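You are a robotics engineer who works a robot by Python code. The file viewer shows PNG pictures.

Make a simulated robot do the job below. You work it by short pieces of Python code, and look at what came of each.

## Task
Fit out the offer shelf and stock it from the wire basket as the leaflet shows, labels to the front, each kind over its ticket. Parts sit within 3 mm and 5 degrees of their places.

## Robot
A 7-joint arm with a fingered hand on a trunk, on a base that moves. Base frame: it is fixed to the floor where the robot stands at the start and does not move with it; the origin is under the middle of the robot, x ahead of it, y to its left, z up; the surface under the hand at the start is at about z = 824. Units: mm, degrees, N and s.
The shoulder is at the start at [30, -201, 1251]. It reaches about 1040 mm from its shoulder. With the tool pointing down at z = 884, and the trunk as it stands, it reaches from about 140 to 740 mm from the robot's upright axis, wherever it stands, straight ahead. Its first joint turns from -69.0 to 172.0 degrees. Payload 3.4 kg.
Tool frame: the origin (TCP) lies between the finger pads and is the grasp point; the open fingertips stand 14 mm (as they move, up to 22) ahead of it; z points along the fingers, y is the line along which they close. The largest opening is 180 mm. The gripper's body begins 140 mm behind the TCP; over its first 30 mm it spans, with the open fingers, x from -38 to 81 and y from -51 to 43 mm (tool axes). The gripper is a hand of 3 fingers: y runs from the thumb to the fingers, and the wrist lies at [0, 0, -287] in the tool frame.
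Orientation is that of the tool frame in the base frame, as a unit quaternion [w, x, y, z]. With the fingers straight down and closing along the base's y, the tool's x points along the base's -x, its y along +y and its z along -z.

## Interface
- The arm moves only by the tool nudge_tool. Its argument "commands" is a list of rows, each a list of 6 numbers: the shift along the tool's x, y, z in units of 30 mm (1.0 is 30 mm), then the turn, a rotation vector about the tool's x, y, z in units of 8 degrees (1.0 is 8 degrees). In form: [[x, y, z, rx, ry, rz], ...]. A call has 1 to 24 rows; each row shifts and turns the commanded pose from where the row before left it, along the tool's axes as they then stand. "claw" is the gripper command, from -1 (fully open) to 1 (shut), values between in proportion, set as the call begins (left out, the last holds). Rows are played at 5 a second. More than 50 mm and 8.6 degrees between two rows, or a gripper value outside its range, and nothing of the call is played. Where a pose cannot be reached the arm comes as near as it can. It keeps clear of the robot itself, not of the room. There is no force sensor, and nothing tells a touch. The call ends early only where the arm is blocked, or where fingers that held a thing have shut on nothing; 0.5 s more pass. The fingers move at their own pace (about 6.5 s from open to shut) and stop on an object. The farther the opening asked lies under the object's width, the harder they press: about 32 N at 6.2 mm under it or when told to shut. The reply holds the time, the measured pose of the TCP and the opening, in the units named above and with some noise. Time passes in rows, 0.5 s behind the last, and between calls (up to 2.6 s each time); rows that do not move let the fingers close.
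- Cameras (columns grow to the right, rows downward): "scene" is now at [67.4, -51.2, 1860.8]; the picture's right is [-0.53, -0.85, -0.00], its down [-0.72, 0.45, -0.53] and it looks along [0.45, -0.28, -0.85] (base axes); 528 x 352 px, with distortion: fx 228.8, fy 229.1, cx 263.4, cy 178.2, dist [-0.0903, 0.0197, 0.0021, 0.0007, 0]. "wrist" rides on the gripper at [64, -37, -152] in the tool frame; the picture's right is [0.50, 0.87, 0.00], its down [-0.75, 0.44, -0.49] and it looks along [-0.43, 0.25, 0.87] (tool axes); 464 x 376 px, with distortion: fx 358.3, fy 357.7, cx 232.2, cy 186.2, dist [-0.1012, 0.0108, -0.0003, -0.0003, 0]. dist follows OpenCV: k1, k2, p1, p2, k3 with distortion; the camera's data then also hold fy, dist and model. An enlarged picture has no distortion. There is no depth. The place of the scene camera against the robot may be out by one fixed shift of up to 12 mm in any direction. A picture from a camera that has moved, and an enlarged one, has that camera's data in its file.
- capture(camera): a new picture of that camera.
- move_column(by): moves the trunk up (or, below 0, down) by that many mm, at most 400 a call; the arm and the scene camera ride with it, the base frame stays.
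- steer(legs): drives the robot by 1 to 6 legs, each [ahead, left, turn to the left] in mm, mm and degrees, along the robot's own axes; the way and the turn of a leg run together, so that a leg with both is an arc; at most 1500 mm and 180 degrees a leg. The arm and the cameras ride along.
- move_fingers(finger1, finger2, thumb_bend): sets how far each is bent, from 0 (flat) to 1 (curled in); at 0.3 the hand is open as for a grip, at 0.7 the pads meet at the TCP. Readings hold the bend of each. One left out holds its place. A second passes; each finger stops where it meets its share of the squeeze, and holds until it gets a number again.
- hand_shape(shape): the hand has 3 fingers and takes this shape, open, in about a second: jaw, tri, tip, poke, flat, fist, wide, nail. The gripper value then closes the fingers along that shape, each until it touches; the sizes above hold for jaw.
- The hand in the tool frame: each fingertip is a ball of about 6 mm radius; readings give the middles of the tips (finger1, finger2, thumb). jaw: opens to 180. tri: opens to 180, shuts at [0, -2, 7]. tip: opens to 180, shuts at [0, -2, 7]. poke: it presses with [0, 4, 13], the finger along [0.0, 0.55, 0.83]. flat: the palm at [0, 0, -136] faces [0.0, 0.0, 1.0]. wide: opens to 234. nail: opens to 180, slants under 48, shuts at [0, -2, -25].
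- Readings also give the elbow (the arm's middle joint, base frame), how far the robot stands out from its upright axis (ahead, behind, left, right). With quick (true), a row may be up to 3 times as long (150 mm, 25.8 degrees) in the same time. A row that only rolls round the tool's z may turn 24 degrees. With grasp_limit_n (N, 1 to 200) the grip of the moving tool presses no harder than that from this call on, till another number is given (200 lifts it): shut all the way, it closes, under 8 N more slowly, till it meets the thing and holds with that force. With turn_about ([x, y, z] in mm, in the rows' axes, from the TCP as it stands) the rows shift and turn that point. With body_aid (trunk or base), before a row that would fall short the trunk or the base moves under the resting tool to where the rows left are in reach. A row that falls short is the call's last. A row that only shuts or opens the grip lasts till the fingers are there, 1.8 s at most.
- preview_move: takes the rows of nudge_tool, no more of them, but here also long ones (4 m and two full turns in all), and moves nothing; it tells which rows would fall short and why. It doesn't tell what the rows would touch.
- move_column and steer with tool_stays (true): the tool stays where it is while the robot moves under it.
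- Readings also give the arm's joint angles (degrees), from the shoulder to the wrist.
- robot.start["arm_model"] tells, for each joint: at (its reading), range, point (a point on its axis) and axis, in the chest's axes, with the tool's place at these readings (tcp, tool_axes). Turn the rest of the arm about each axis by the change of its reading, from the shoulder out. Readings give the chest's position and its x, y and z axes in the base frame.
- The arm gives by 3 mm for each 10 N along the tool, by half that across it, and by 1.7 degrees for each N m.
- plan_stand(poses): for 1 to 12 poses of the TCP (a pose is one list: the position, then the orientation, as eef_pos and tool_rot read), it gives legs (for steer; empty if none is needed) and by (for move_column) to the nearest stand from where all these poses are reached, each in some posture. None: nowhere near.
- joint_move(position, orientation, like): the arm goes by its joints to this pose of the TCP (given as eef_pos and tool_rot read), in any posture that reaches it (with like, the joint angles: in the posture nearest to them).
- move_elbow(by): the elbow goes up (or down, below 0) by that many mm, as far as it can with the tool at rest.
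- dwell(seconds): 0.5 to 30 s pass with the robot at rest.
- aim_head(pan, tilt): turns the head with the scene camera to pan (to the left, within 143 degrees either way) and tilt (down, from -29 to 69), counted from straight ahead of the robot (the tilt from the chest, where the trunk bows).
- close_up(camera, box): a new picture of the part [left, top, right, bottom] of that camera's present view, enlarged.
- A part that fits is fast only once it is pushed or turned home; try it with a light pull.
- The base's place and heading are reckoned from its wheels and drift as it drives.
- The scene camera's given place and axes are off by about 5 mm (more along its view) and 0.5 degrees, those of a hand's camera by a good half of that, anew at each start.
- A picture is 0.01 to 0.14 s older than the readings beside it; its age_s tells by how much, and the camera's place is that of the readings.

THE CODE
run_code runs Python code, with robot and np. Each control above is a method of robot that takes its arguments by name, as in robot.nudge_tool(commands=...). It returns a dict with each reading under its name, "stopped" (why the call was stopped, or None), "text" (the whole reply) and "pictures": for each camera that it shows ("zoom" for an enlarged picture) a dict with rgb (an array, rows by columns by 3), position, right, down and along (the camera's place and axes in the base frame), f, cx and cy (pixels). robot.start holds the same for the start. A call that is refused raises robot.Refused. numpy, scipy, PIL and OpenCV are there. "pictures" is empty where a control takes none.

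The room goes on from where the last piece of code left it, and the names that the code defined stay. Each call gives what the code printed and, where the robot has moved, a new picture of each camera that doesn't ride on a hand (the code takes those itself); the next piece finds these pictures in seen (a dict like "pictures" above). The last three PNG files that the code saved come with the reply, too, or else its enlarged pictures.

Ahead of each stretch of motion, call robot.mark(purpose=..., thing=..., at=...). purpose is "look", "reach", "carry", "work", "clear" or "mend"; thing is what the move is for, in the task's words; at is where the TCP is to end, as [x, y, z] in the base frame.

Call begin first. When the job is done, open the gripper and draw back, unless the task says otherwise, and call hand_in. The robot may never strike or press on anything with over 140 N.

Request:
begin()

```text
The code runs in /workdir/runs/start0.
time_s: 0.0
eef_pos: [399.9, -351.8, 1155.0]
tool_rot: [0.0, 0.001, 1.0, 0.001]
width: 179.9
shape: jaw
bend: [0.3, 0.3, 0.3]
fingertips: [[83.0, 48.1, 7.4], [-82.9, 47.9, 6.8], [-0.5, -95.8, 7.1]]
joint angles: [-4.2, 124.4, 11.9, 108.7, -56.3, 83.3, 112.3]
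elbow: [83.7, -513.2, 1470.8]
trunk travel left (down, up): [-358.0, 185.0]
robot x, y, heading: [0.0, -2.1, 0.2]
stands out: [493.0, 256.0, 239.0, 607.0]
chest position: [11.0, -5.7, 1250.9]
chest axes: [[0.9994, 0.0002, -0.0338], [0.0, 1.0, 0.0054], [0.0338, -0.0054, 0.9994]]
head pan, tilt: [-32.1, 57.8]
at 0 s; pictures: scene
```

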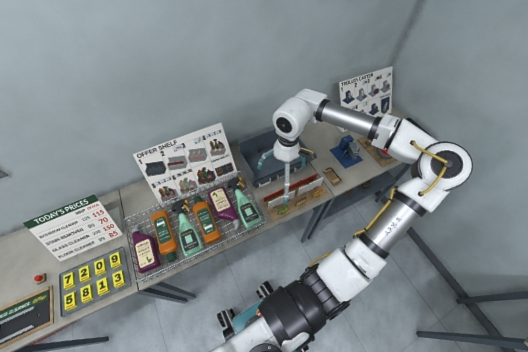

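```python
from PIL import Image
import cv2
def save(p,name):
    Image.fromarray(np.asarray(p['rgb']).astype(np.uint8)).save(name)
print(robot.start.keys())
print(robot.start['arm_model'])
def cu(cam,box,name):
    r=robot.close_up(camera=cam,box=box)
    p=r['pictures']['zoom']; save(p,name); return p
z1=cu('scene',[125,115,245,210],'z1.png')
print({k:(v if k!='rgb' else v.shape) for k,v in z1.items()})
z2=cu('scene',[225,115,355,225],'z2.png')
z3=cu('scene',[115,170,275,290],'z3.png')
```

```text
dict_keys(['stopped', 'text', 'time_s', 'eef_pos', 'tool_rot', 'width', 'shape', 'bend', 'fingertips', 'joint angles', 'elbow', 'trunk travel left (down, up)', 'robot x, y, heading', 'stands out', 'chest position', 'chest axes', 'head pan, tilt', 'pictures', 'arm_model'])
{'at': [-4.16, 124.45, 11.86, 108.71, -56.35, 83.28, 112.29], 'range': [[-66.0, 170.0], [-23.0, 147.0], [-147.0, 147.0], [2.0, 144.0], [-164.0, 164.0], [-115.0, 115.0], [-172.0, 172.0]], 'point': [[17.7, -119.3, 1.2], [17.7, -194.2, 1.6], [22.3, -289.1, 67.2], [64.8, -506.6, 223.6], [181.1, -487.9, 231.9], [379.0, -336.1, 209.0], [381.0, -336.7, 154.1]], 'axis': [[-0.0002, -1.0, 0.0054], [-0.9975, 0.0006, 0.0707], [0.0399, -0.8216, 0.5687], [-0.1478, 0.558, 0.8166], [0.9232, 0.374, -0.0885], [-0.3772, 0.9259, -0.0223], [0.035, -0.0098, -0.9993]], 'slides': [False, False, False, False, False, False, False], 'tcp': [389.1, -339.0, -78.0], 'tool_axes': [[-0.9994, 0.0016, -0.035], [0.0019, 1.0, -0.0098], [0.035, -0.0098, -0.9993]]}
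{'position': array([  67.4,  -51.2, 1860.8]), 'right': array([-0.5308, -0.8475, -0.0036]), 'down': array([-0.7178,  0.4518, -0.5298]), 'along': array([ 0.4506, -0.2786, -0.8481]), 'f': 820.8, 'cx': 556.0, 'cy': 236.9, 'age_s': 0.106, 'rgb': (354, 528, 3)}
at 0 s; pictures: z1.png, z2.png, z3.png
```

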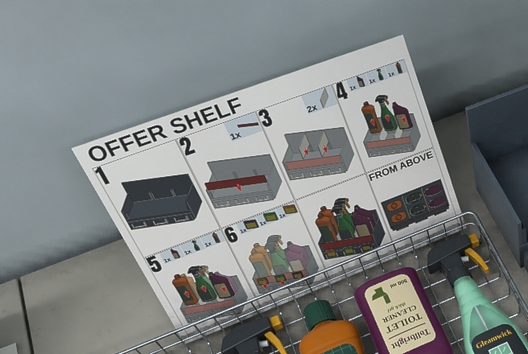

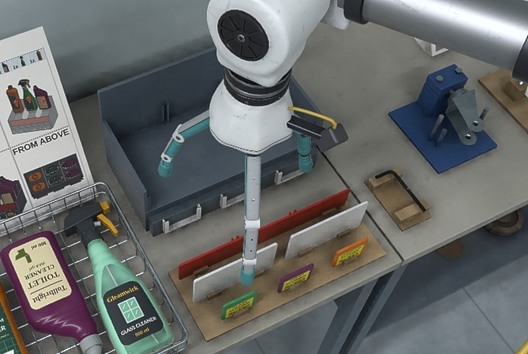

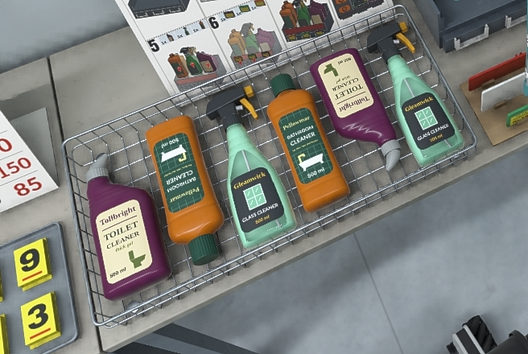

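```python
z1=cu('scene',[135,135,195,180],'z1.png')
z2=cu('scene',[178,122,238,167],'z2.png')
z3=cu('scene',[180,150,240,195],'z3.png')
```

```text
at 0 s; pictures: z1.png, z2.png, z3.png
```

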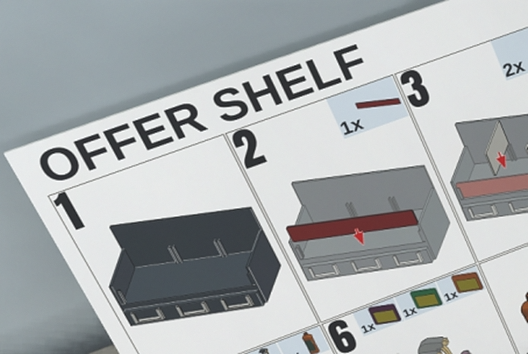

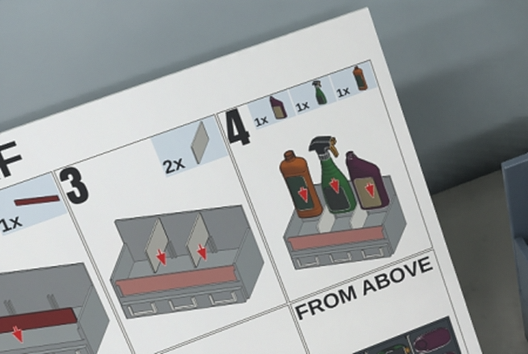

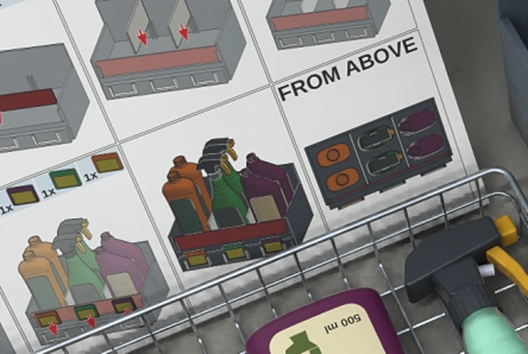

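```python
z1=cu('scene',[145,165,205,210],'z1.png')
w=robot.capture(camera='wrist')['pictures']['wrist']; save(w,'w.png')
print({k:(v if k!='rgb' else v.shape) for k,v in w.items()})
z3=cu('scene',[258,165,338,225],'z3.png')
```

```text
{'position': array([ 336.1, -387. , 1306.7]), 'right': array([-0.4977,  0.8673,  0.0017]), 'down': array([0.7553, 0.4324, 0.4925]), 'along': array([ 0.4265,  0.2465, -0.8703]), 'f': 358.3, 'cx': 232.2, 'cy': 186.2, 'fy': 357.7, 'dist': array([-0.1012,  0.0108, -0.0003, -0.0003,  0.    ]), 'model': 'radial', 'age_s': 0.11, 'rgb': (376, 464, 3)}
at 0 s; pictures: z1.png, w.png, z3.png
```

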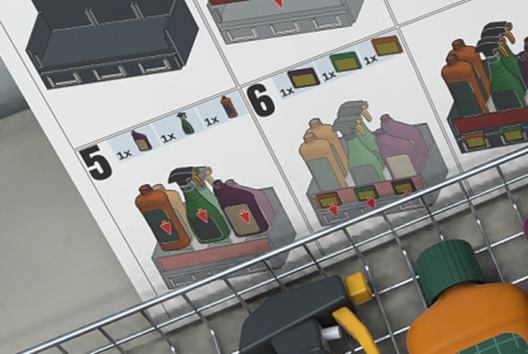

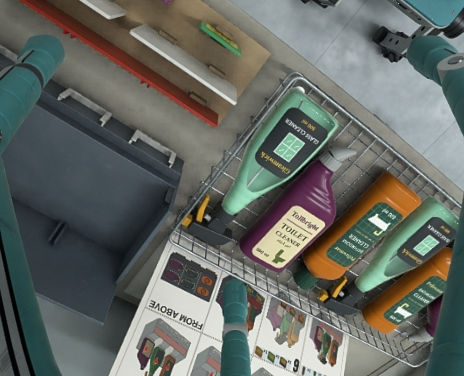

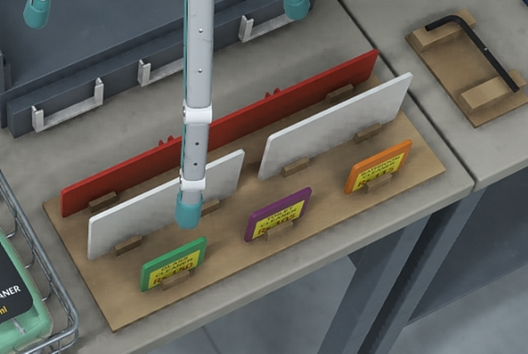

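```python
def rot180(name):
    im=Image.open(name).rotate(180); im.save(name)
z1=cu('wrist',[135,240,245,329],'z1.png'); rot180('z1.png')
z2=cu('wrist',[0,70,200,232],'z2.png')
z3=cu('wrist',[0,170,200,332],'z3.png')
```

```text
at 0 s; pictures: z1.png, z2.png, z3.png
```

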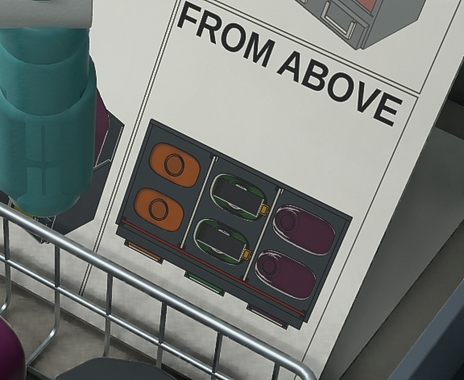

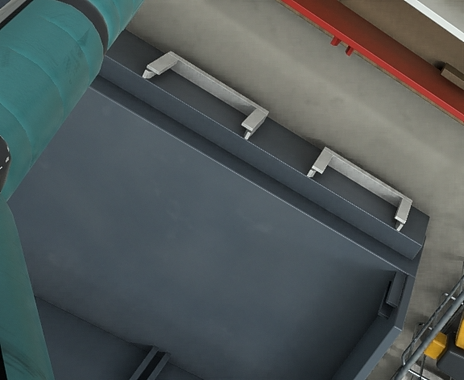

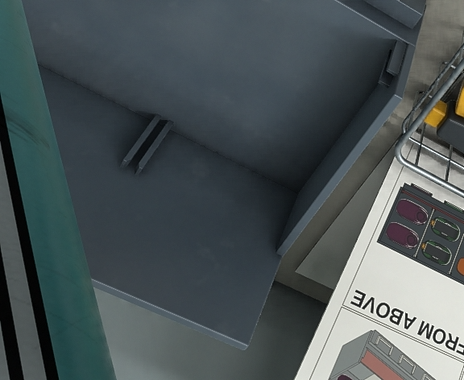

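```python
z1=cu('wrist',[80,0,280,162],'z1.png')
z2=cu('scene',[232,125,322,195],'z2.png')
z3=cu('scene',[20,190,130,265],'z3.png')
```

```text
at 0 s; pictures: z1.png, z2.png, z3.png
```

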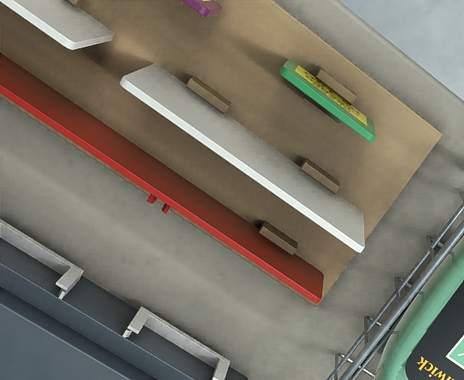

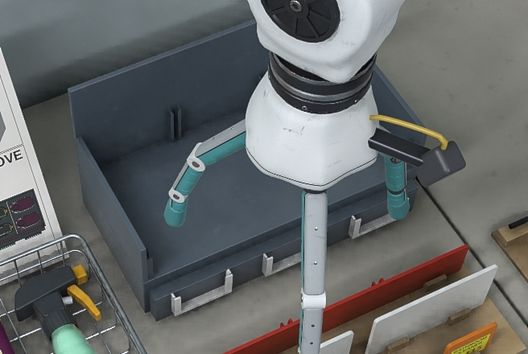

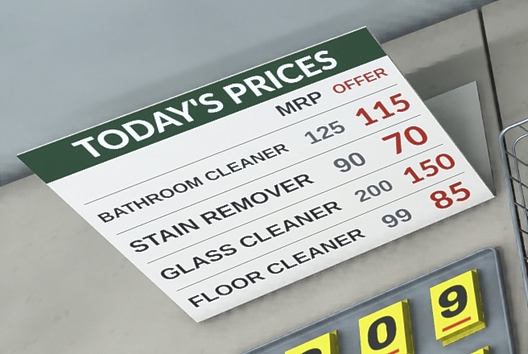

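```python
import time
from scipy.spatial.transform import Rotation as Rot
from PIL import ImageDraw
np.set_printoptions(precision=2,suppress=True,linewidth=160)
def Rc(p): return np.array([p['right'],p['down'],p['along']],float)
def proj(p,X):
    X=np.atleast_2d(np.array(X,float)); c=(X-p['position'])@Rc(p).T
    x=c[:,0]/c[:,2]; y=c[:,1]/c[:,2]
    if p.get('dist') is not None:
        k1,k2,p1,p2,k3=p['dist']; r2=x*x+y*y; s=1+k1*r2+k2*r2*r2+k3*r2**3
        x,y=x*s+2*p1*x*y+p2*(r2+2*x*x), y*s+p1*(r2+2*y*y)+2*p2*x*y
    return np.c_[p['f']*x+p['cx'],p.get('fy',p['f'])*y+p['cy']]
def ray(p,uv):
    u,v=uv
    if p.get('dist') is not None:
        K=np.array([[p['f'],0,p['cx']],[0,p.get('fy',p['f']),p['cy']],[0,0,1]])
        x,y=cv2.undistortPoints(np.array([[[u,v]]],float),K,np.array(p['dist'],float))[0,0]
    else:
        x=(u-p['cx'])/p['f']; y=(v-p['cy'])/p.get('fy',p['f'])
    d=np.array([x,y,1.])@Rc(p); return np.array(p['position'],float),d/np.linalg.norm(d)
def hit(p,uv,val,ax=2):
    o,d=ray(p,uv); return o+d*(val-o[ax])/d[ax]
def tri(*obs):
    A=np.zeros((3,3));b=np.zeros(3);rs=[]
    for p,uv in obs:
        o,d=ray(p,uv);M=np.eye(3)-np.outer(d,d);A+=M;b+=M@o;rs.append((o,M))
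    X=np.linalg.solve(A,b)
    return X,[round(float(np.linalg.norm(M@(X-o))),2) for o,M in rs]
def mosaic(cam,box,scale=5):
    W,H=(528,352) if cam=='scene' else (464,376)
    f0=228.8 if cam=='scene' else 358.3
    bw,bh=W/scale,H/scale
    nx=max(1,int(np.ceil((box[2]-box[0]-bw)/(bw*0.8)))+1); ny=max(1,int(np.ceil((box[3]-box[1]-bh)/(bh*0.8)))+1)
    ts=[]
    for y in np.linspace(box[1],max(box[1],box[3]-bh),ny):
        for x in np.linspace(box[0],max(box[0],box[2]-bw),nx):
            ts.append(robot.close_up(camera=cam,box=[int(x),int(y),min(W,int(x+bw)),min(H,int(y+bh))])['pictures']['zoom'])
    F=f0*scale
    xs=[];ys=[]
    for t in ts:
        h,w=t['rgb'].shape[:2]
        xs+=[-t['cx']/t['f'],(w-1-t['cx'])/t['f']]; ys+=[-t['cy']/t['f'],(h-1-t['cy'])/t['f']]
    cx=-min(xs)*F; cy=-min(ys)*F; Wm=int((max(xs)-min(xs))*F)+1; Hm=int((max(ys)-min(ys))*F)+1
    acc=np.zeros((Hm,Wm,3),np.float32); wt=np.zeros((Hm,Wm),np.float32)
    for t in ts:
        s=F/t['f']; M=np.array([[s,0,cx-s*t['cx']],[0,s,cy-s*t['cy']]])
        h,w=t['rgb'].shape[:2]
        m=np.minimum.outer(np.minimum(np.arange(h),np.arange(h)[::-1]),np.minimum(np.arange(w),np.arange(w)[::-1])).astype(np.float32)+0.01
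        mw=cv2.warpAffine(m,M,(Wm,Hm))
        acc+=cv2.warpAffine(t['rgb'].astype(np.float32),M,(Wm,Hm),flags=cv2.INTER_CUBIC,borderMode=cv2.BORDER_REPLICATE)*mw[...,None]; wt+=mw
    out={k:np.mean([t[k] for t in ts],0) for k in('position','right','down','along')}
    out.update(f=F,cx=cx,cy=cy,rgb=np.clip(acc/np.maximum(wt,1e-6)[...,None],0,255).astype(np.uint8))
    out['spread']=np.std([t['position'] for t in ts],0)
    return out
t=time.time()
S0=mosaic('scene',[110,110,360,290],6); print(time.time()-t,S0['rgb'].shape,S0['spread'])
W0=mosaic('wrist',[0,0,464,376],4); print(time.time()-t,W0['rgb'].shape,W0['spread'])
save(S0,'S0.png'); save(W0,'W0.png')
```

```text
7.868854284286499 (1146, 1581, 3) [0. 0. 0.]
20.8171546459198 (1633, 2008, 3) [0. 0. 0.]
at 0 s; pictures: S0.png
```

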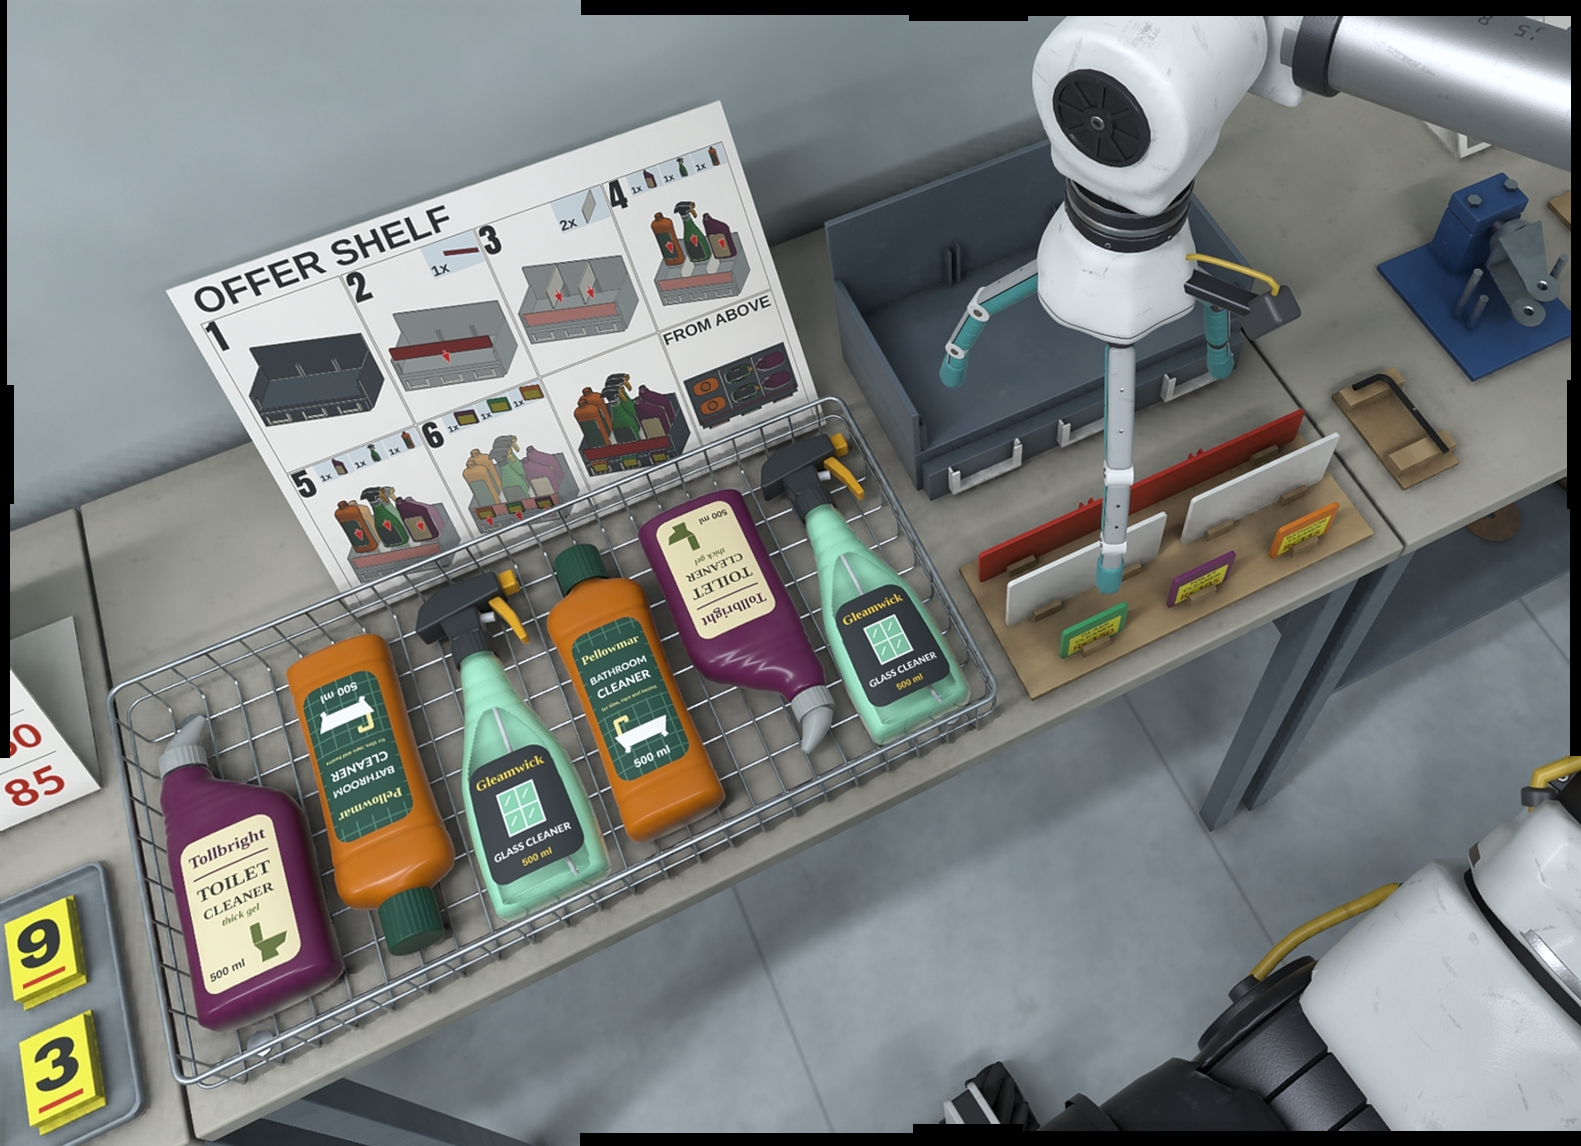

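View /workdir/runs/start0/W0.png

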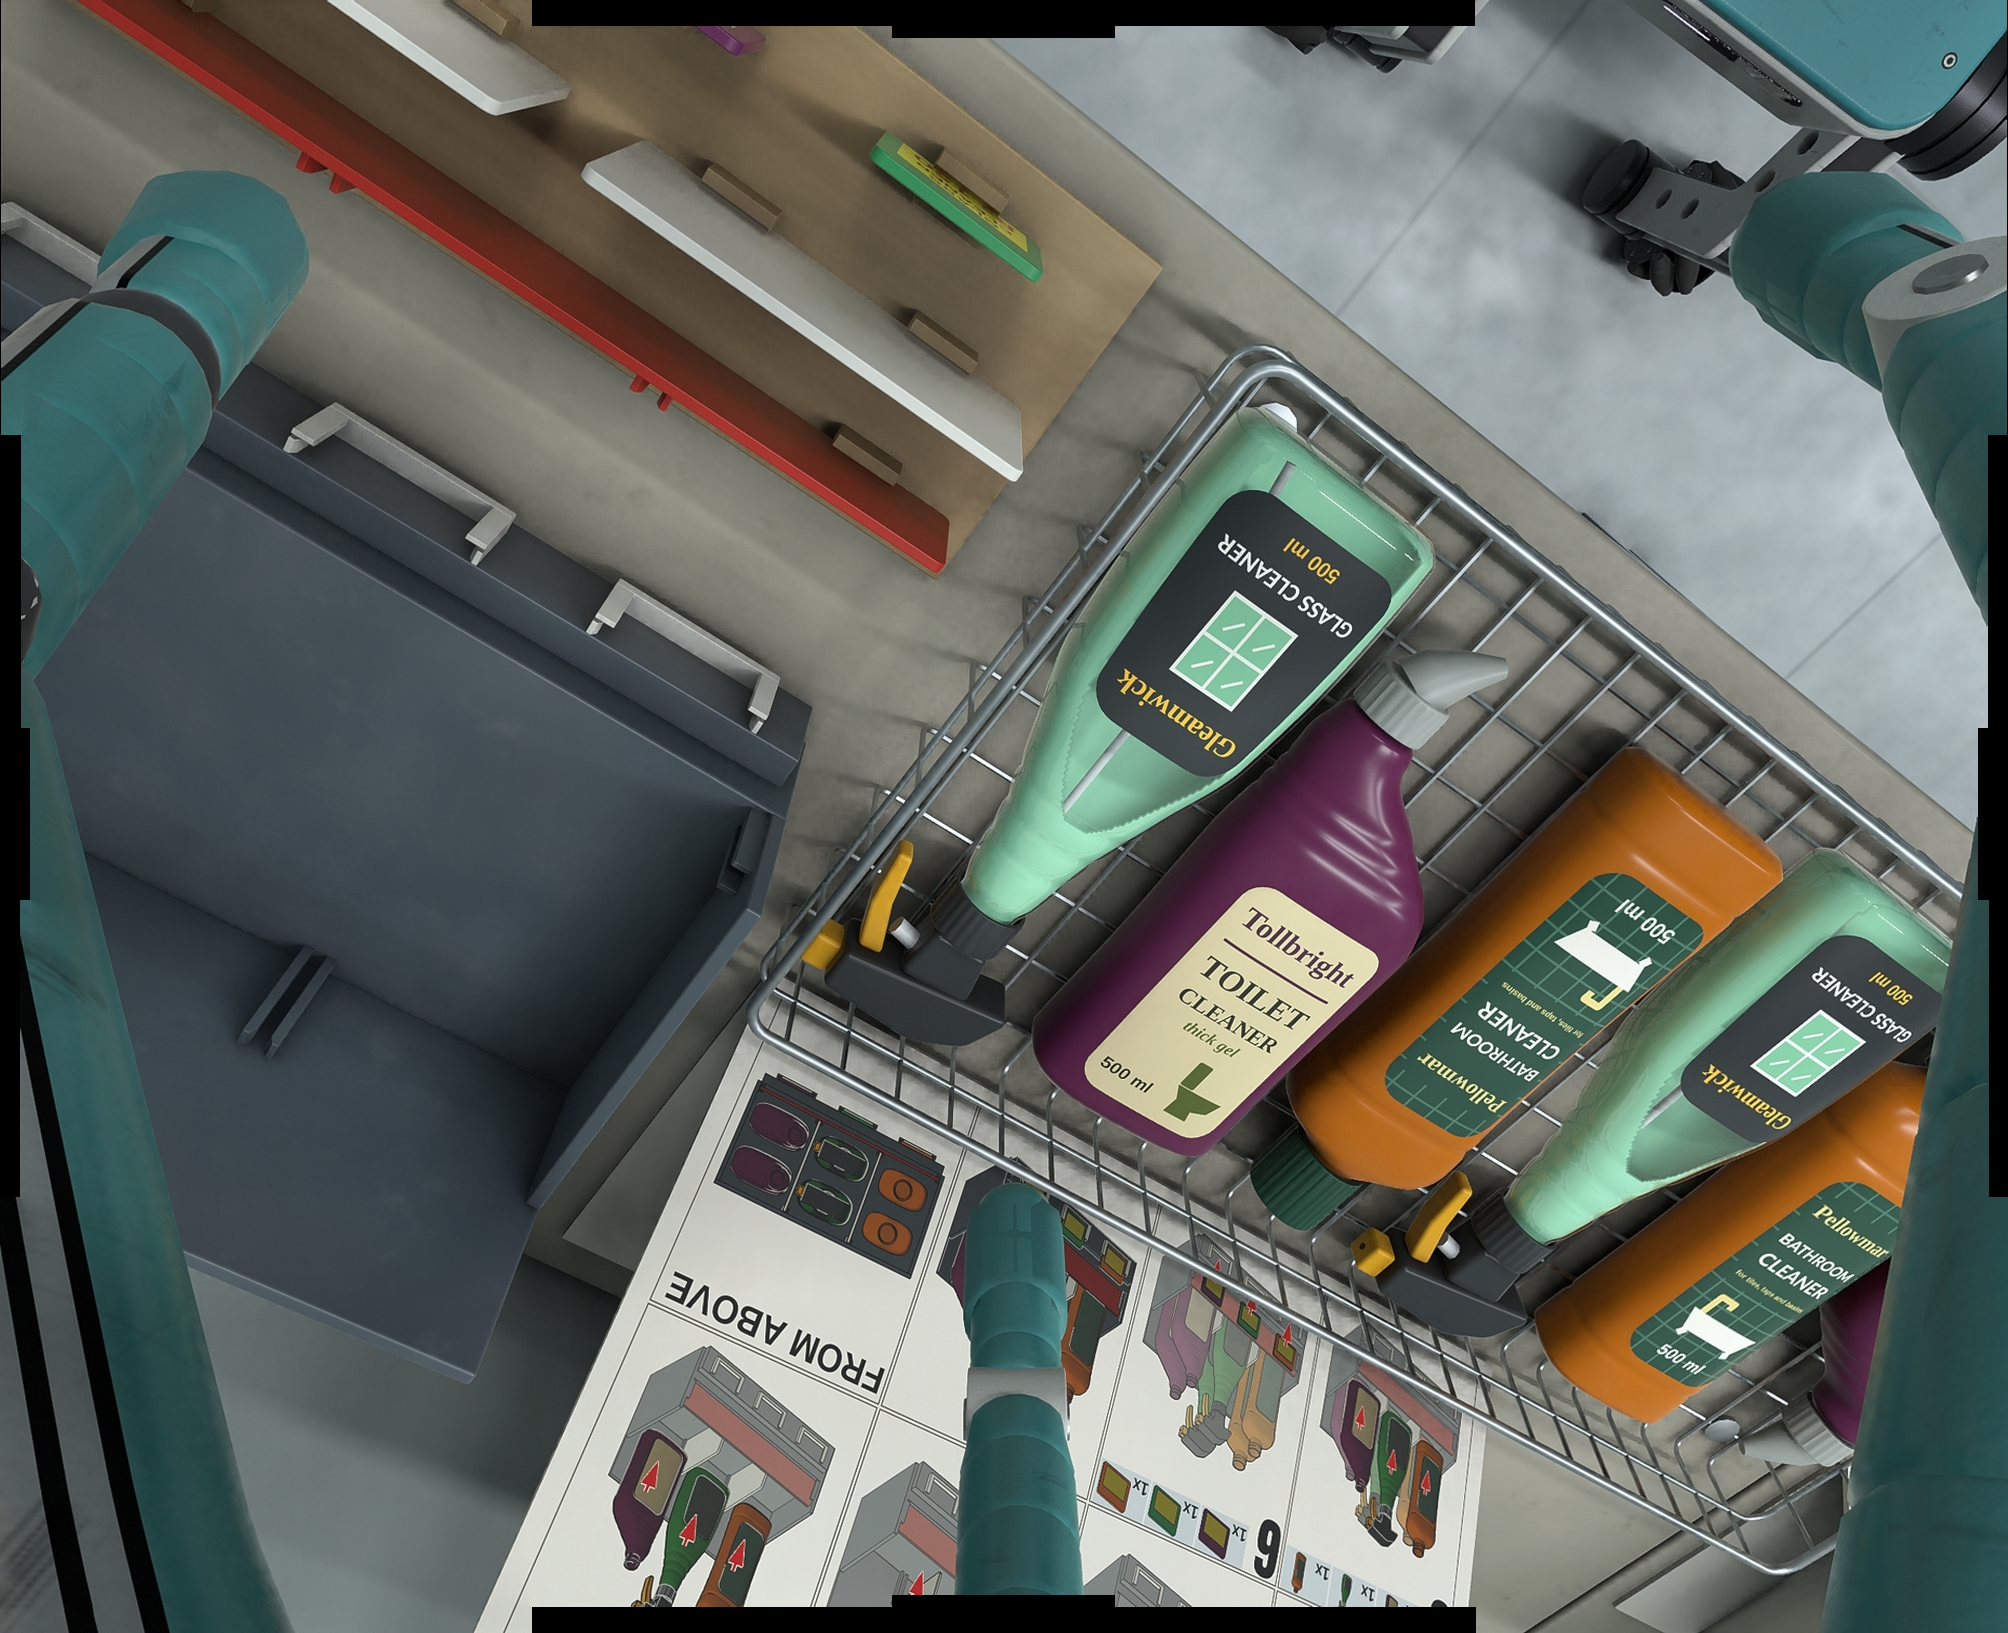

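```python
pairs={
'card FL':((1032,697),(1161,267)),
'rail TL':((980,555),(940,570)),
'div1 TL':((1008,585),(1020,475)),
'div1 TR':((1165,514),(585,173)),
'div2 TL':((1191,501),(497,108)),
'green TL':((1062,632),(1040,277)),
'green TR':((1126,603),(872,152)),
'shelf back TL':((826,222),(472,1383)),
'side back top':((833,279),(533,1205)),
'side front top':((914,418),(757,912)),
'strip TL front':((926,474),(790,782)),
'strip BL front':((930,499),(811,706)),
'holder1 L top':((950,470),(758,722)),
'holder1 R top':((1019,440),(593,630)),
'holder2 L top':((1060,422),(478,558)),
'nozzle P2':((808,751),(1505,667)),
'g2 window c':((889,639),(1234,651)),
'g1 window c':((521,808),(1808,1052)),
'slot top':((953,246),(256,1046)),
'leaflet pic':((706,386),(886,1233)),
}
for k,(a,b) in pairs.items():
    X,e=tri((S0,a),(W0,b)); print(k,X,e)
def crop(p,c,half,scale,name=None,pts=None,step=None):
    x0=int(c[0]-half[0]);y0=int(c[1]-half[1]);w=2*half[0];h=2*half[1]
    im=Image.fromarray(p['rgb']).crop((x0,y0,x0+w,y0+h)).resize((int(w*scale),int(h*scale)),Image.BICUBIC)
    d=ImageDraw.Draw(im); step=step or (10 if scale>=5 else 20 if scale>=2.5 else 50 if scale>=1 else 100)
    for x in range((x0//step+1)*step,x0+w,step):
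        u=(x-x0+.5)*scale; d.line([(u,0),(u,8)],fill=(255,255,0)); d.text((u+2,8),str(x),fill=(255,255,0))
        for y in range((y0//step+1)*step,y0+h,step):
            v=(y-y0+.5)*scale; d.ellipse([u-1,v-1,u,v],fill=(255,255,0))
    for y in range((y0//step+1)*step,y0+h,step):
        v=(y-y0+.5)*scale; d.line([(0,v),(8,v)],fill=(255,255,0)); d.text((10,v-5),str(y),fill=(255,255,0))
    if pts is not None:
        for q in pts:
            u=(q[0]-x0+.5)*scale;v=(q[1]-y0+.5)*scale; d.ellipse([u-3,v-3,u+3,v+3],outline=(255,0,255))
    if name: im.save(name)
    return im
def sheet(ims,name,cols=2):
    w=max(i.width for i in ims);h=max(i.height for i in ims);rows=(len(ims)+cols-1)//cols
    o=Image.new('RGB',(cols*(w+4),rows*(h+4)),(255,255,255))
    for k,i in enumerate(ims): o.paste(i,((k%cols)*(w+4),(k//cols)*(h+4)))
    o.save(name)
sheet([crop(S0,(380,360),(150,100),3,step=1000),crop(S0,(640,270),(150,100),3,step=1000),crop(S0,(450,490),(150,100),3,step=1000),crop(S0,(690,400),(150,100),3,step=1000)],'a.png')
```

```text
card FL [ 381.63 -302.69  827.43] [6.97, 6.97]
rail TL [ 493.06 -322.32  865.34] [6.89, 6.89]
div1 TL [ 445.76 -319.5   896.01] [7.47, 7.47]
div1 TR [ 428.   -455.59  910.66] [6.71, 6.71]
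div2 TL [ 422.81 -476.64  920.66] [7.31, 7.31]
green TL [ 397.34 -339.45  878.37] [7.52, 7.52]
green TR [ 391.06 -395.28  881.36] [7.02, 7.02]
shelf back TL [ 775.33 -342.34  986.77] [3.58, 3.58]
side back top [ 782.04 -344.19  901.88] [4.23, 4.23]
side front top [ 608.41 -327.41  914.82] [5.17, 5.17]
strip TL front [ 597.71 -329.45  841.58] [3.53, 3.53]
strip BL front [ 591.39 -331.    798.8 ] [7.8, 7.8]
holder1 L top [ 587.25 -349.61  838.46] [7.5, 7.5]
holder1 R top [ 579.8  -415.11  843.25] [6.5, 6.5]
holder2 L top [ 581.39 -460.55  831.37] [7.29, 7.29]
nozzle P2 [ 432.07 -128.07  842.17] [5.95, 5.95]
g2 window c [ 469.11 -223.05  864.71] [6.7, 6.7]
g1 window c [498.91  73.39 861.17] [6.04, 6.04]
slot top [ 768.75 -460.2   888.95] [2.77, 2.77]
leaflet pic [ 761.18 -203.93  868.04] [4.93, 4.93]
at 0 s; pictures: a.png
```

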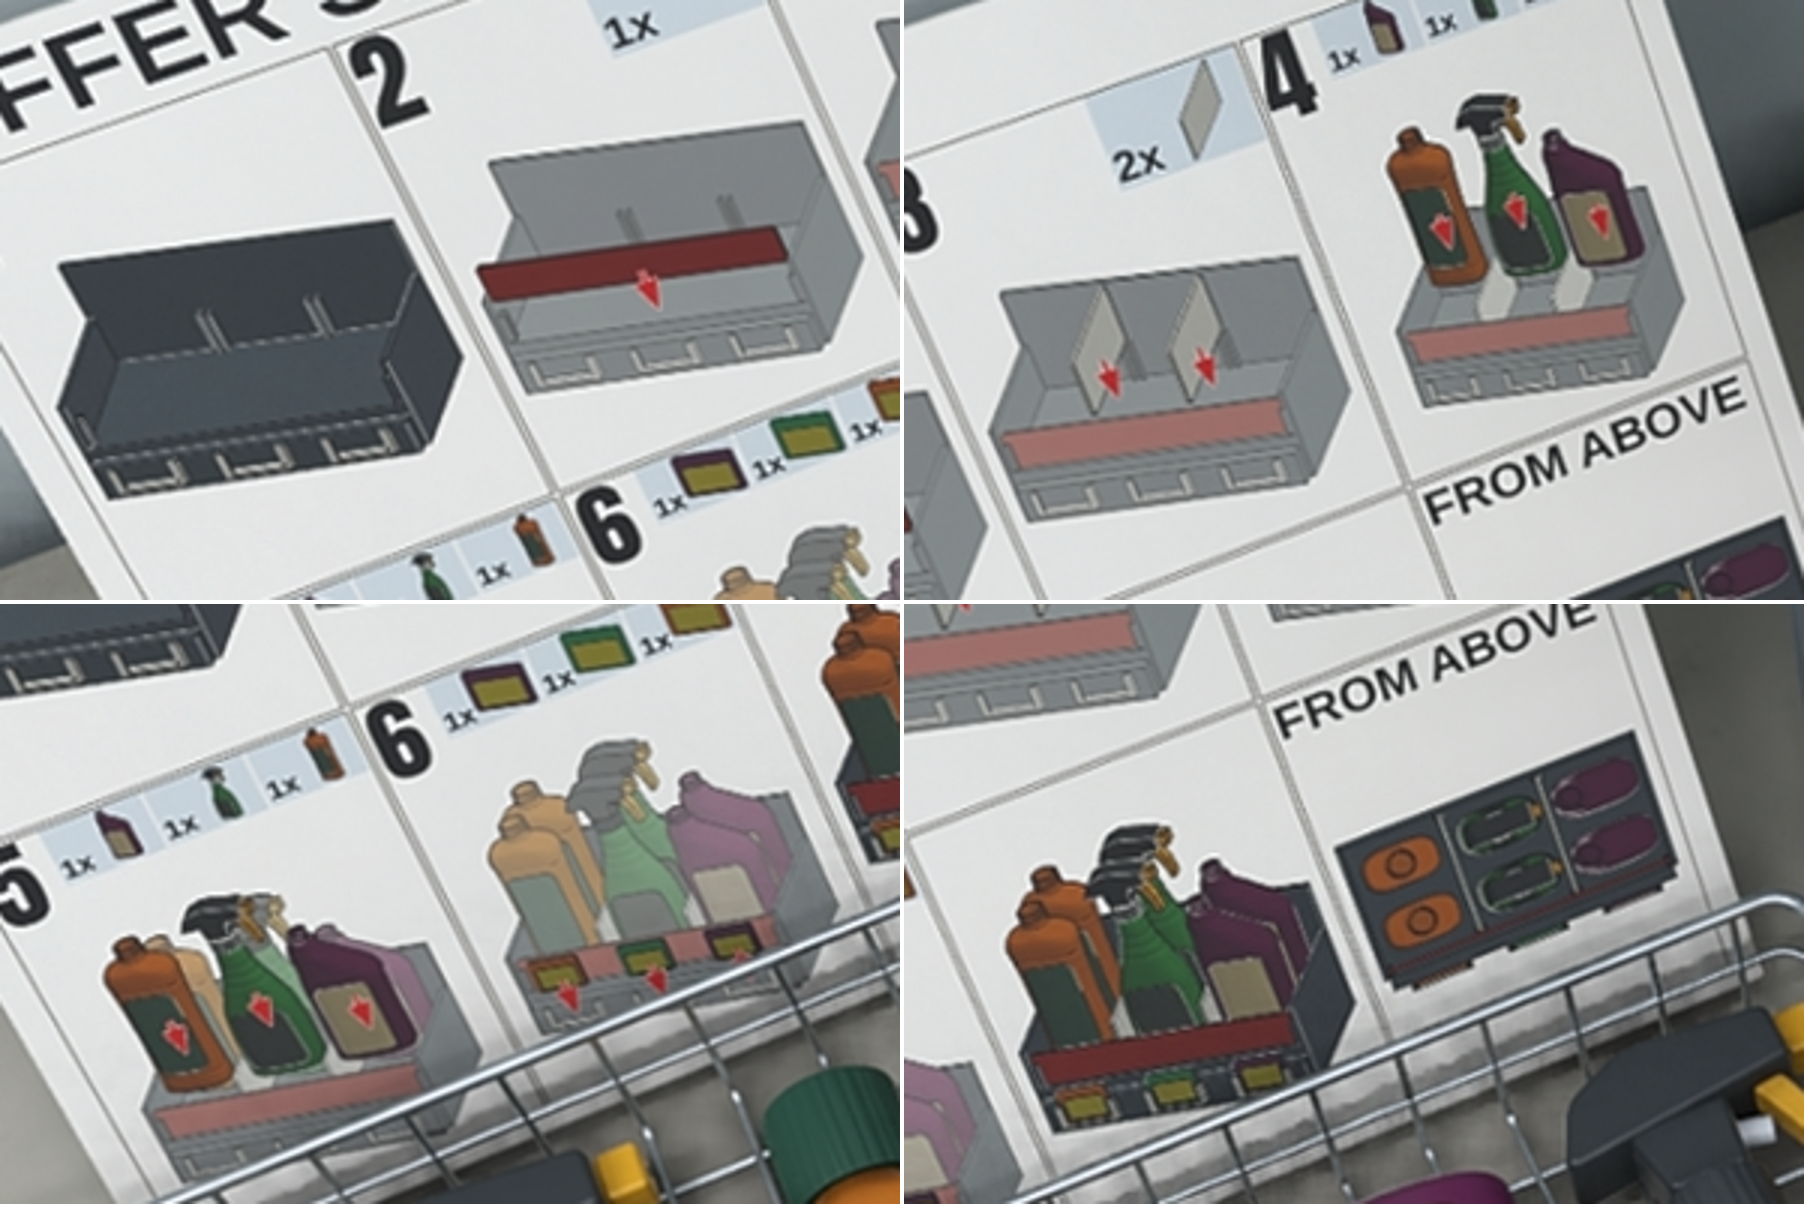

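```python
def ortho(p,z,xr,yr,res=0.5):
    xs=np.arange(xr[1],xr[0],-res); ys=np.arange(yr[1],yr[0],-res)
    XX,YY=np.meshgrid(xs,ys,indexing='ij')
    uv=proj(p,np.c_[XX.ravel(),YY.ravel(),np.full(XX.size,z)]).astype(np.float32)
    mx=uv[:,0].reshape(XX.shape);my=uv[:,1].reshape(XX.shape)
    return cv2.remap(p['rgb'],mx,my,cv2.INTER_CUBIC),mx,my
def orthoim(p,z,xr,yr,res=0.5,step=20,pts=None):
    a,_,_=ortho(p,z,xr,yr,res); im=Image.fromarray(a); d=ImageDraw.Draw(im)
    for x in np.arange(np.ceil(xr[0]/step)*step,xr[1],step):
        v=(xr[1]-x)/res; d.text((2,v-5),'%d'%x,fill=(255,255,0))
        for y in np.arange(np.ceil(yr[0]/step)*step,yr[1],step):
            u=(yr[1]-y)/res; d.line([(u-2,v),(u+2,v)],fill=(255,255,0)); d.line([(u,v-2),(u,v+2)],fill=(255,255,0))
    for y in np.arange(np.ceil(yr[0]/step)*step,yr[1],step):
        u=(yr[1]-y)/res; d.text((u-10,2),'%d'%y,fill=(255,255,0))
    if pts is not None:
        for q in pts:
            u=(yr[1]-q[1])/res;v=(xr[1]-q[0])/res; d.ellipse([u-3,v-3,u+3,v+3],outline=(255,0,255))
    return im
sift=cv2.SIFT_create(contrastThreshold=0.02)
def match(p,q,z,xr,yr,res=0.5,maxd=60):
    a,ax,ay=ortho(p,z,xr,yr,res); b,bx,by=ortho(q,z,xr,yr,res)
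    ka,da=sift.detectAndCompute(cv2.cvtColor(a,cv2.COLOR_RGB2GRAY),None); kb,db=sift.detectAndCompute(cv2.cvtColor(b,cv2.COLOR_RGB2GRAY),None)
    out=[]
    g=lambda m,pt: float(cv2.getRectSubPix(m,(1,1),pt)[0,0])
    for m,n in cv2.BFMatcher().knnMatch(da,db,k=2):
        if m.distance<0.75*n.distance:
            A=ka[m.queryIdx].pt;B=kb[m.trainIdx].pt
            if np.hypot(A[0]-B[0],A[1]-B[1])*res<maxd:
                out.append([g(ax,A),g(ay,A),g(bx,B),g(by,B)])
    return np.unique(np.round(np.array(out),2),axis=0) if out else np.zeros((0,4))
M0=match(S0,W0,875,(360,900),(-650,300),0.6)
print(len(M0))
E=np.array([np.r_[tri((S0,m[:2]),(W0,m[2:]))[0],tri((S0,m[:2]),(W0,m[2:]))[1][0]] for m in M0]); print(E[::8])
sheet([crop(S0,(953,360),(40,50),6),crop(S0,(1219,350),(40,50),6),crop(S0,(1109,560),(40,50),6)],'a.png',3)
```

```text
288
[[ 679.75  280.88  840.78    5.35]
 [ 640.63  187.3   884.02    5.58]
 [ 610.51  180.57  856.71    5.62]
 [ 795.55   94.49  893.68    5.11]
 [ 660.11  147.44  855.92    5.47]
 [ 565.39  172.82  858.08    5.66]
 [ 580.61  161.33  857.71    5.62]
 [ 564.75  159.37  857.98    5.67]
 [ 582.06  150.32  857.03    5.75]
 [ 589.59  139.13  858.78    9.01]
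 [ 609.23  128.33  818.      5.57]
 [ 529.95   71.06  860.83    5.96]
 [ 526.43   64.48  860.9     6.12]
 [ 524.38   47.11  859.26    6.06]
 [ 736.72  -84.85  837.14    5.49]
 [ 523.91  -12.78  858.42    6.12]
 [ 566.25  -37.21  849.33    6.47]
 [ 555.65  -46.03  857.19    6.17]
 [ 554.65  -63.95  868.99   21.91]
 [ 511.51  -42.02  859.23    6.28]
 [ 790.25 -189.2   914.27    4.42]
 [ 628.31 -112.59  855.64    6.58]
 [ 630.13 -129.09  856.5     6.13]
 [ 615.73 -128.77  857.12    6.17]
 [ 761.85 -201.06  852.66    0.14]
 [ 604.48 -131.24  857.63    5.95]
 [ 600.45 -134.12  857.68    6.35]
 [ 655.1  -163.39  853.01    6.  ]
 [ 604.61 -142.95  857.02    6.2 ]
 [ 585.99 -144.5   858.06    6.36]
 [ 560.34 -138.9   857.3     3.53]
 [ 561.07 -153.56  858.16    6.38]
 [ 574.22 -256.17  843.33    5.75]
 [ 472.29 -221.23  862.49    7.09]
 [ 473.06 -224.48  853.62    0.58]
 [ 439.76 -245.93  863.96    6.88]]
at 0 s; pictures: a.png
```

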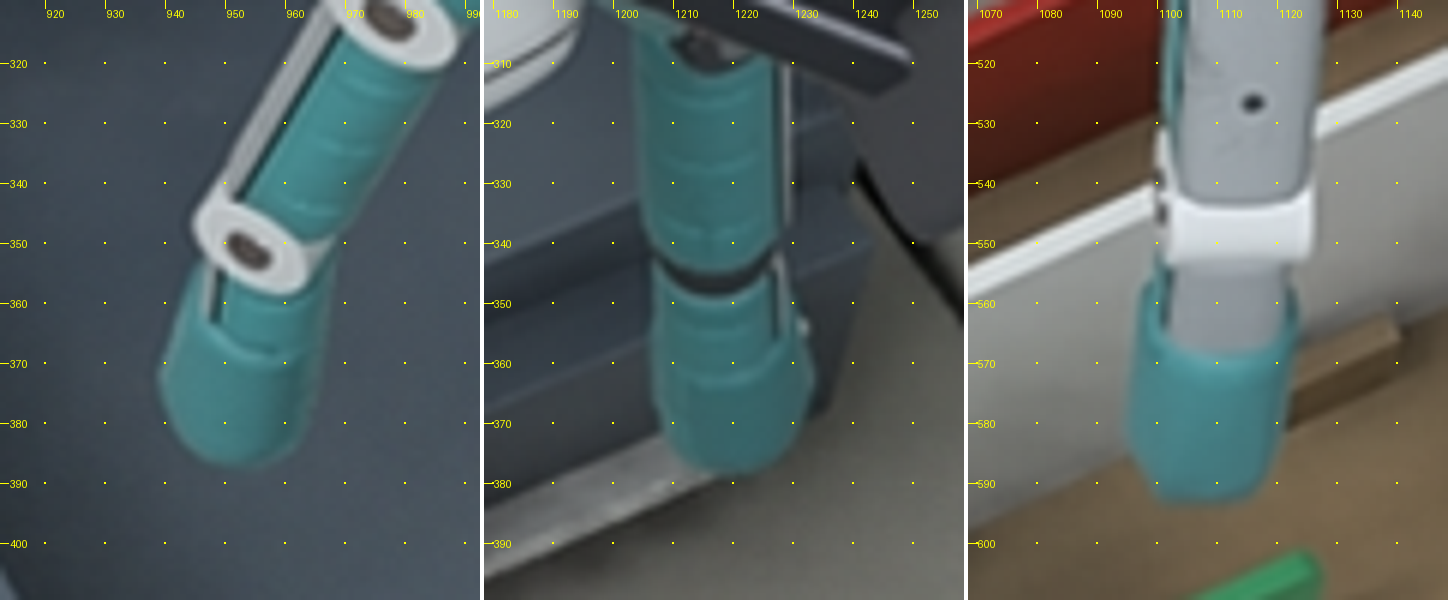

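```python
def Rq(q): return Rot.from_quat([q[1],q[2],q[3],q[0]]).as_matrix()
def qR(R):
    q=Rot.from_matrix(R).as_quat(); return [float(q[3]),float(q[0]),float(q[1]),float(q[2])]
st=robot.start
print(st['eef_pos'],st['tool_rot'],st['fingertips'])
P=np.array(st['eef_pos']);R=Rq(st['tool_rot'])
tips=P+np.array(st['fingertips'])@R.T
print(tips); a=proj(S0,tips); b=proj(W0,tips); print(a,b)
print('cam in tool',R.T@(W0['position']-P)); print(np.round(Rc(W0)@R,4).tolist())
sheet([crop(W0,c,(130,130),2.2,pts=[c]) for c in b],'a.png',3)
r=robot.capture(camera='wrist'); print(r.keys(), r['text'])
```

```text
[399.9, -351.8, 1155.0] [0.0, 0.001, 1.0, 0.001] [[83.0, 48.1, 7.4], [-82.9, 47.9, 6.8], [-0.5, -95.8, 7.1]]
[[ 317.   -303.52 1147.7 ]
 [ 482.9  -304.05 1148.3 ]
 [ 400.21 -447.59 1147.71]]
[[1122.78  586.23]
 [ 970.62  382.94]
 [1233.31  374.92]] [[1780.2   269.96]
 [ 995.34 1254.11]
 [ 199.02  275.18]]
cam in tool [  63.73  -35.02 -151.77]
[[0.4994, 0.8663, 0.0], [-0.7544, 0.4349, -0.4916], [-0.426, 0.2456, 0.8708]]
dict_keys(['stopped', 'text', 'taken', 'pictures']) taken
at 0 s; pictures: a.png
```

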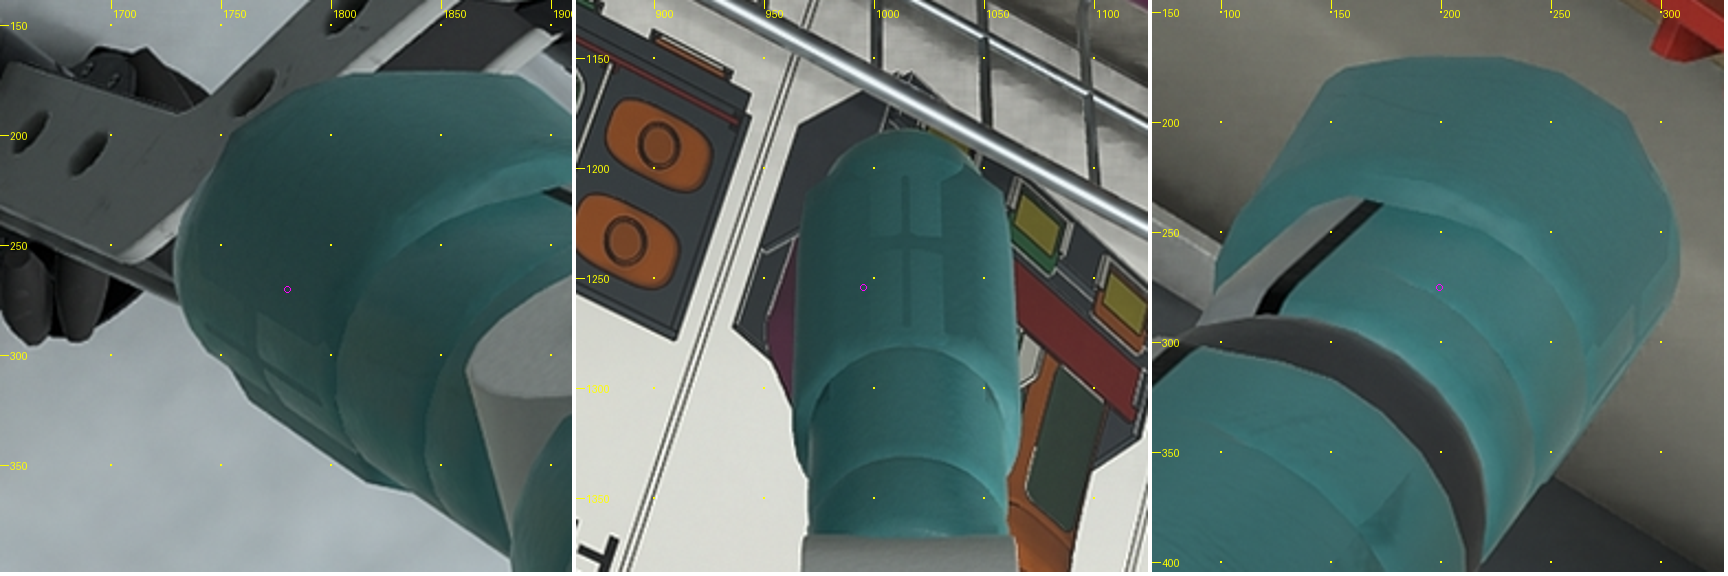

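```python
from scipy.optimize import least_squares
def corr(p,c):
    # c: shift (camera axes, mm) and turn (camera axes, deg)
    A=Rc(p); U,_,Vt=np.linalg.svd(A); A=U@Vt
    q=dict(p); q['position']=np.array(p['position'])+np.array(c[:3])@A
    B=Rot.from_rotvec(np.radians(c[3:6])).as_matrix().T@A
    q['right'],q['down'],q['along']=B; return q
def rays(p,uv):
    uv=np.atleast_2d(uv); d=np.c_[(uv[:,0]-p['cx'])/p['f'],(uv[:,1]-p['cy'])/p['f'],np.ones(len(uv))]@Rc(p)
    return d/np.linalg.norm(d,axis=1)[:,None]
def skew(p,q,M):
    a=rays(p,M[:,:2]);b=rays(q,M[:,2:]);n=np.cross(a,b);n/=np.linalg.norm(n,axis=1)[:,None]
    return n@(q['position']-p['position'])
good=(E[:,3]>3.5)&(E[:,3]<7.6)
MM=np.r_[M0[good],np.array([list(a)+list(b) for a,b in pairs.values()],float)]
tipS=np.array([[1107.5,582],[951.5,376],[1219.5,368]])
def f(x):
    s=corr(S0,x[:6]);w=corr(W0,x[6:])
    r=[skew(s,w,MM)/0.6,(proj(s,tips)-tipS).ravel()/1.5,x[:3]/8,x[3:6]/0.4,x[6:9]/2.5,x[9:]/0.25]
    r.append([(tri((s,pairs['card FL'][0]),(w,pairs['card FL'][1]))[0][2]-826)/2])
    r.append([(proj(w,tips[1])[0,0]-1016)/5])
    return np.concatenate(r)
o=least_squares(f,np.zeros(12),loss='soft_l1'); cS=o.x[:6];cW=o.x[6:]; print(cS,cW,np.median(np.abs(o.fun)))
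S=corr(S0,cS);Wc=corr(W0,cW)
print(proj(S,tips)-tipS)
for k,(a,b) in pairs.items():
    X,e=tri((S,a),(Wc,b)); print(k,X,e)
orthoim(S,860,(330,860),(-720,380),0.6,50).save('a.png')
```

```text
[ 1.93  3.59 15.09 -0.02  0.63  0.09] [-3.41  1.44  1.21 -0.1   0.01 -0.08] 0.26423802030776294
[[-0.25 -0.05]
 [ 0.76 -0.23]
 [-0.4  -0.64]]
card FL [ 379.09 -308.74  831.13] [0.12, 0.12]
rail TL [ 485.04 -327.78  878.82] [0.23, 0.23]
div1 TL [ 440.76 -325.06  903.95] [0.43, 0.43]
div1 TR [ 427.76 -462.76  902.7 ] [0.47, 0.47]
div2 TL [ 425.12 -487.03  903.77] [0.34, 0.34]
green TL [ 394.76 -344.97  880.59] [0.48, 0.48]
green TR [ 389.64 -401.14  878.03] [0.01, 0.01]
shelf back TL [ 742.52 -345.87 1011.25] [0.78, 0.78]
side back top [ 747.06 -347.46  933.62] [0.57, 0.57]
side front top [ 589.05 -332.08  939.03] [0.57, 0.57]
strip TL front [ 579.86 -334.15  867.79] [2.91, 2.91]
strip BL front [ 575.45 -335.91  823.91] [0.76, 0.76]
holder1 L top [ 570.52 -353.43  863.74] [0.71, 0.71]
holder1 R top [ 560.67 -414.69  873.57] [0.38, 0.38]
holder2 L top [ 559.98 -456.45  866.6 ] [0.18, 0.18]
nozzle P2 [ 427.29 -138.39  852.58] [0.68, 0.68]
g2 window c [ 462.74 -231.25  876.1 ] [0.13, 0.13]
g1 window c [491.89  56.44 873.23] [0.06, 0.06]
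slot top [ 723.47 -452.12  934.33] [0.21, 0.21]
leaflet pic [ 735.1  -215.15  892.97] [0.02, 0.02]
at 0 s; pictures: a.png
```

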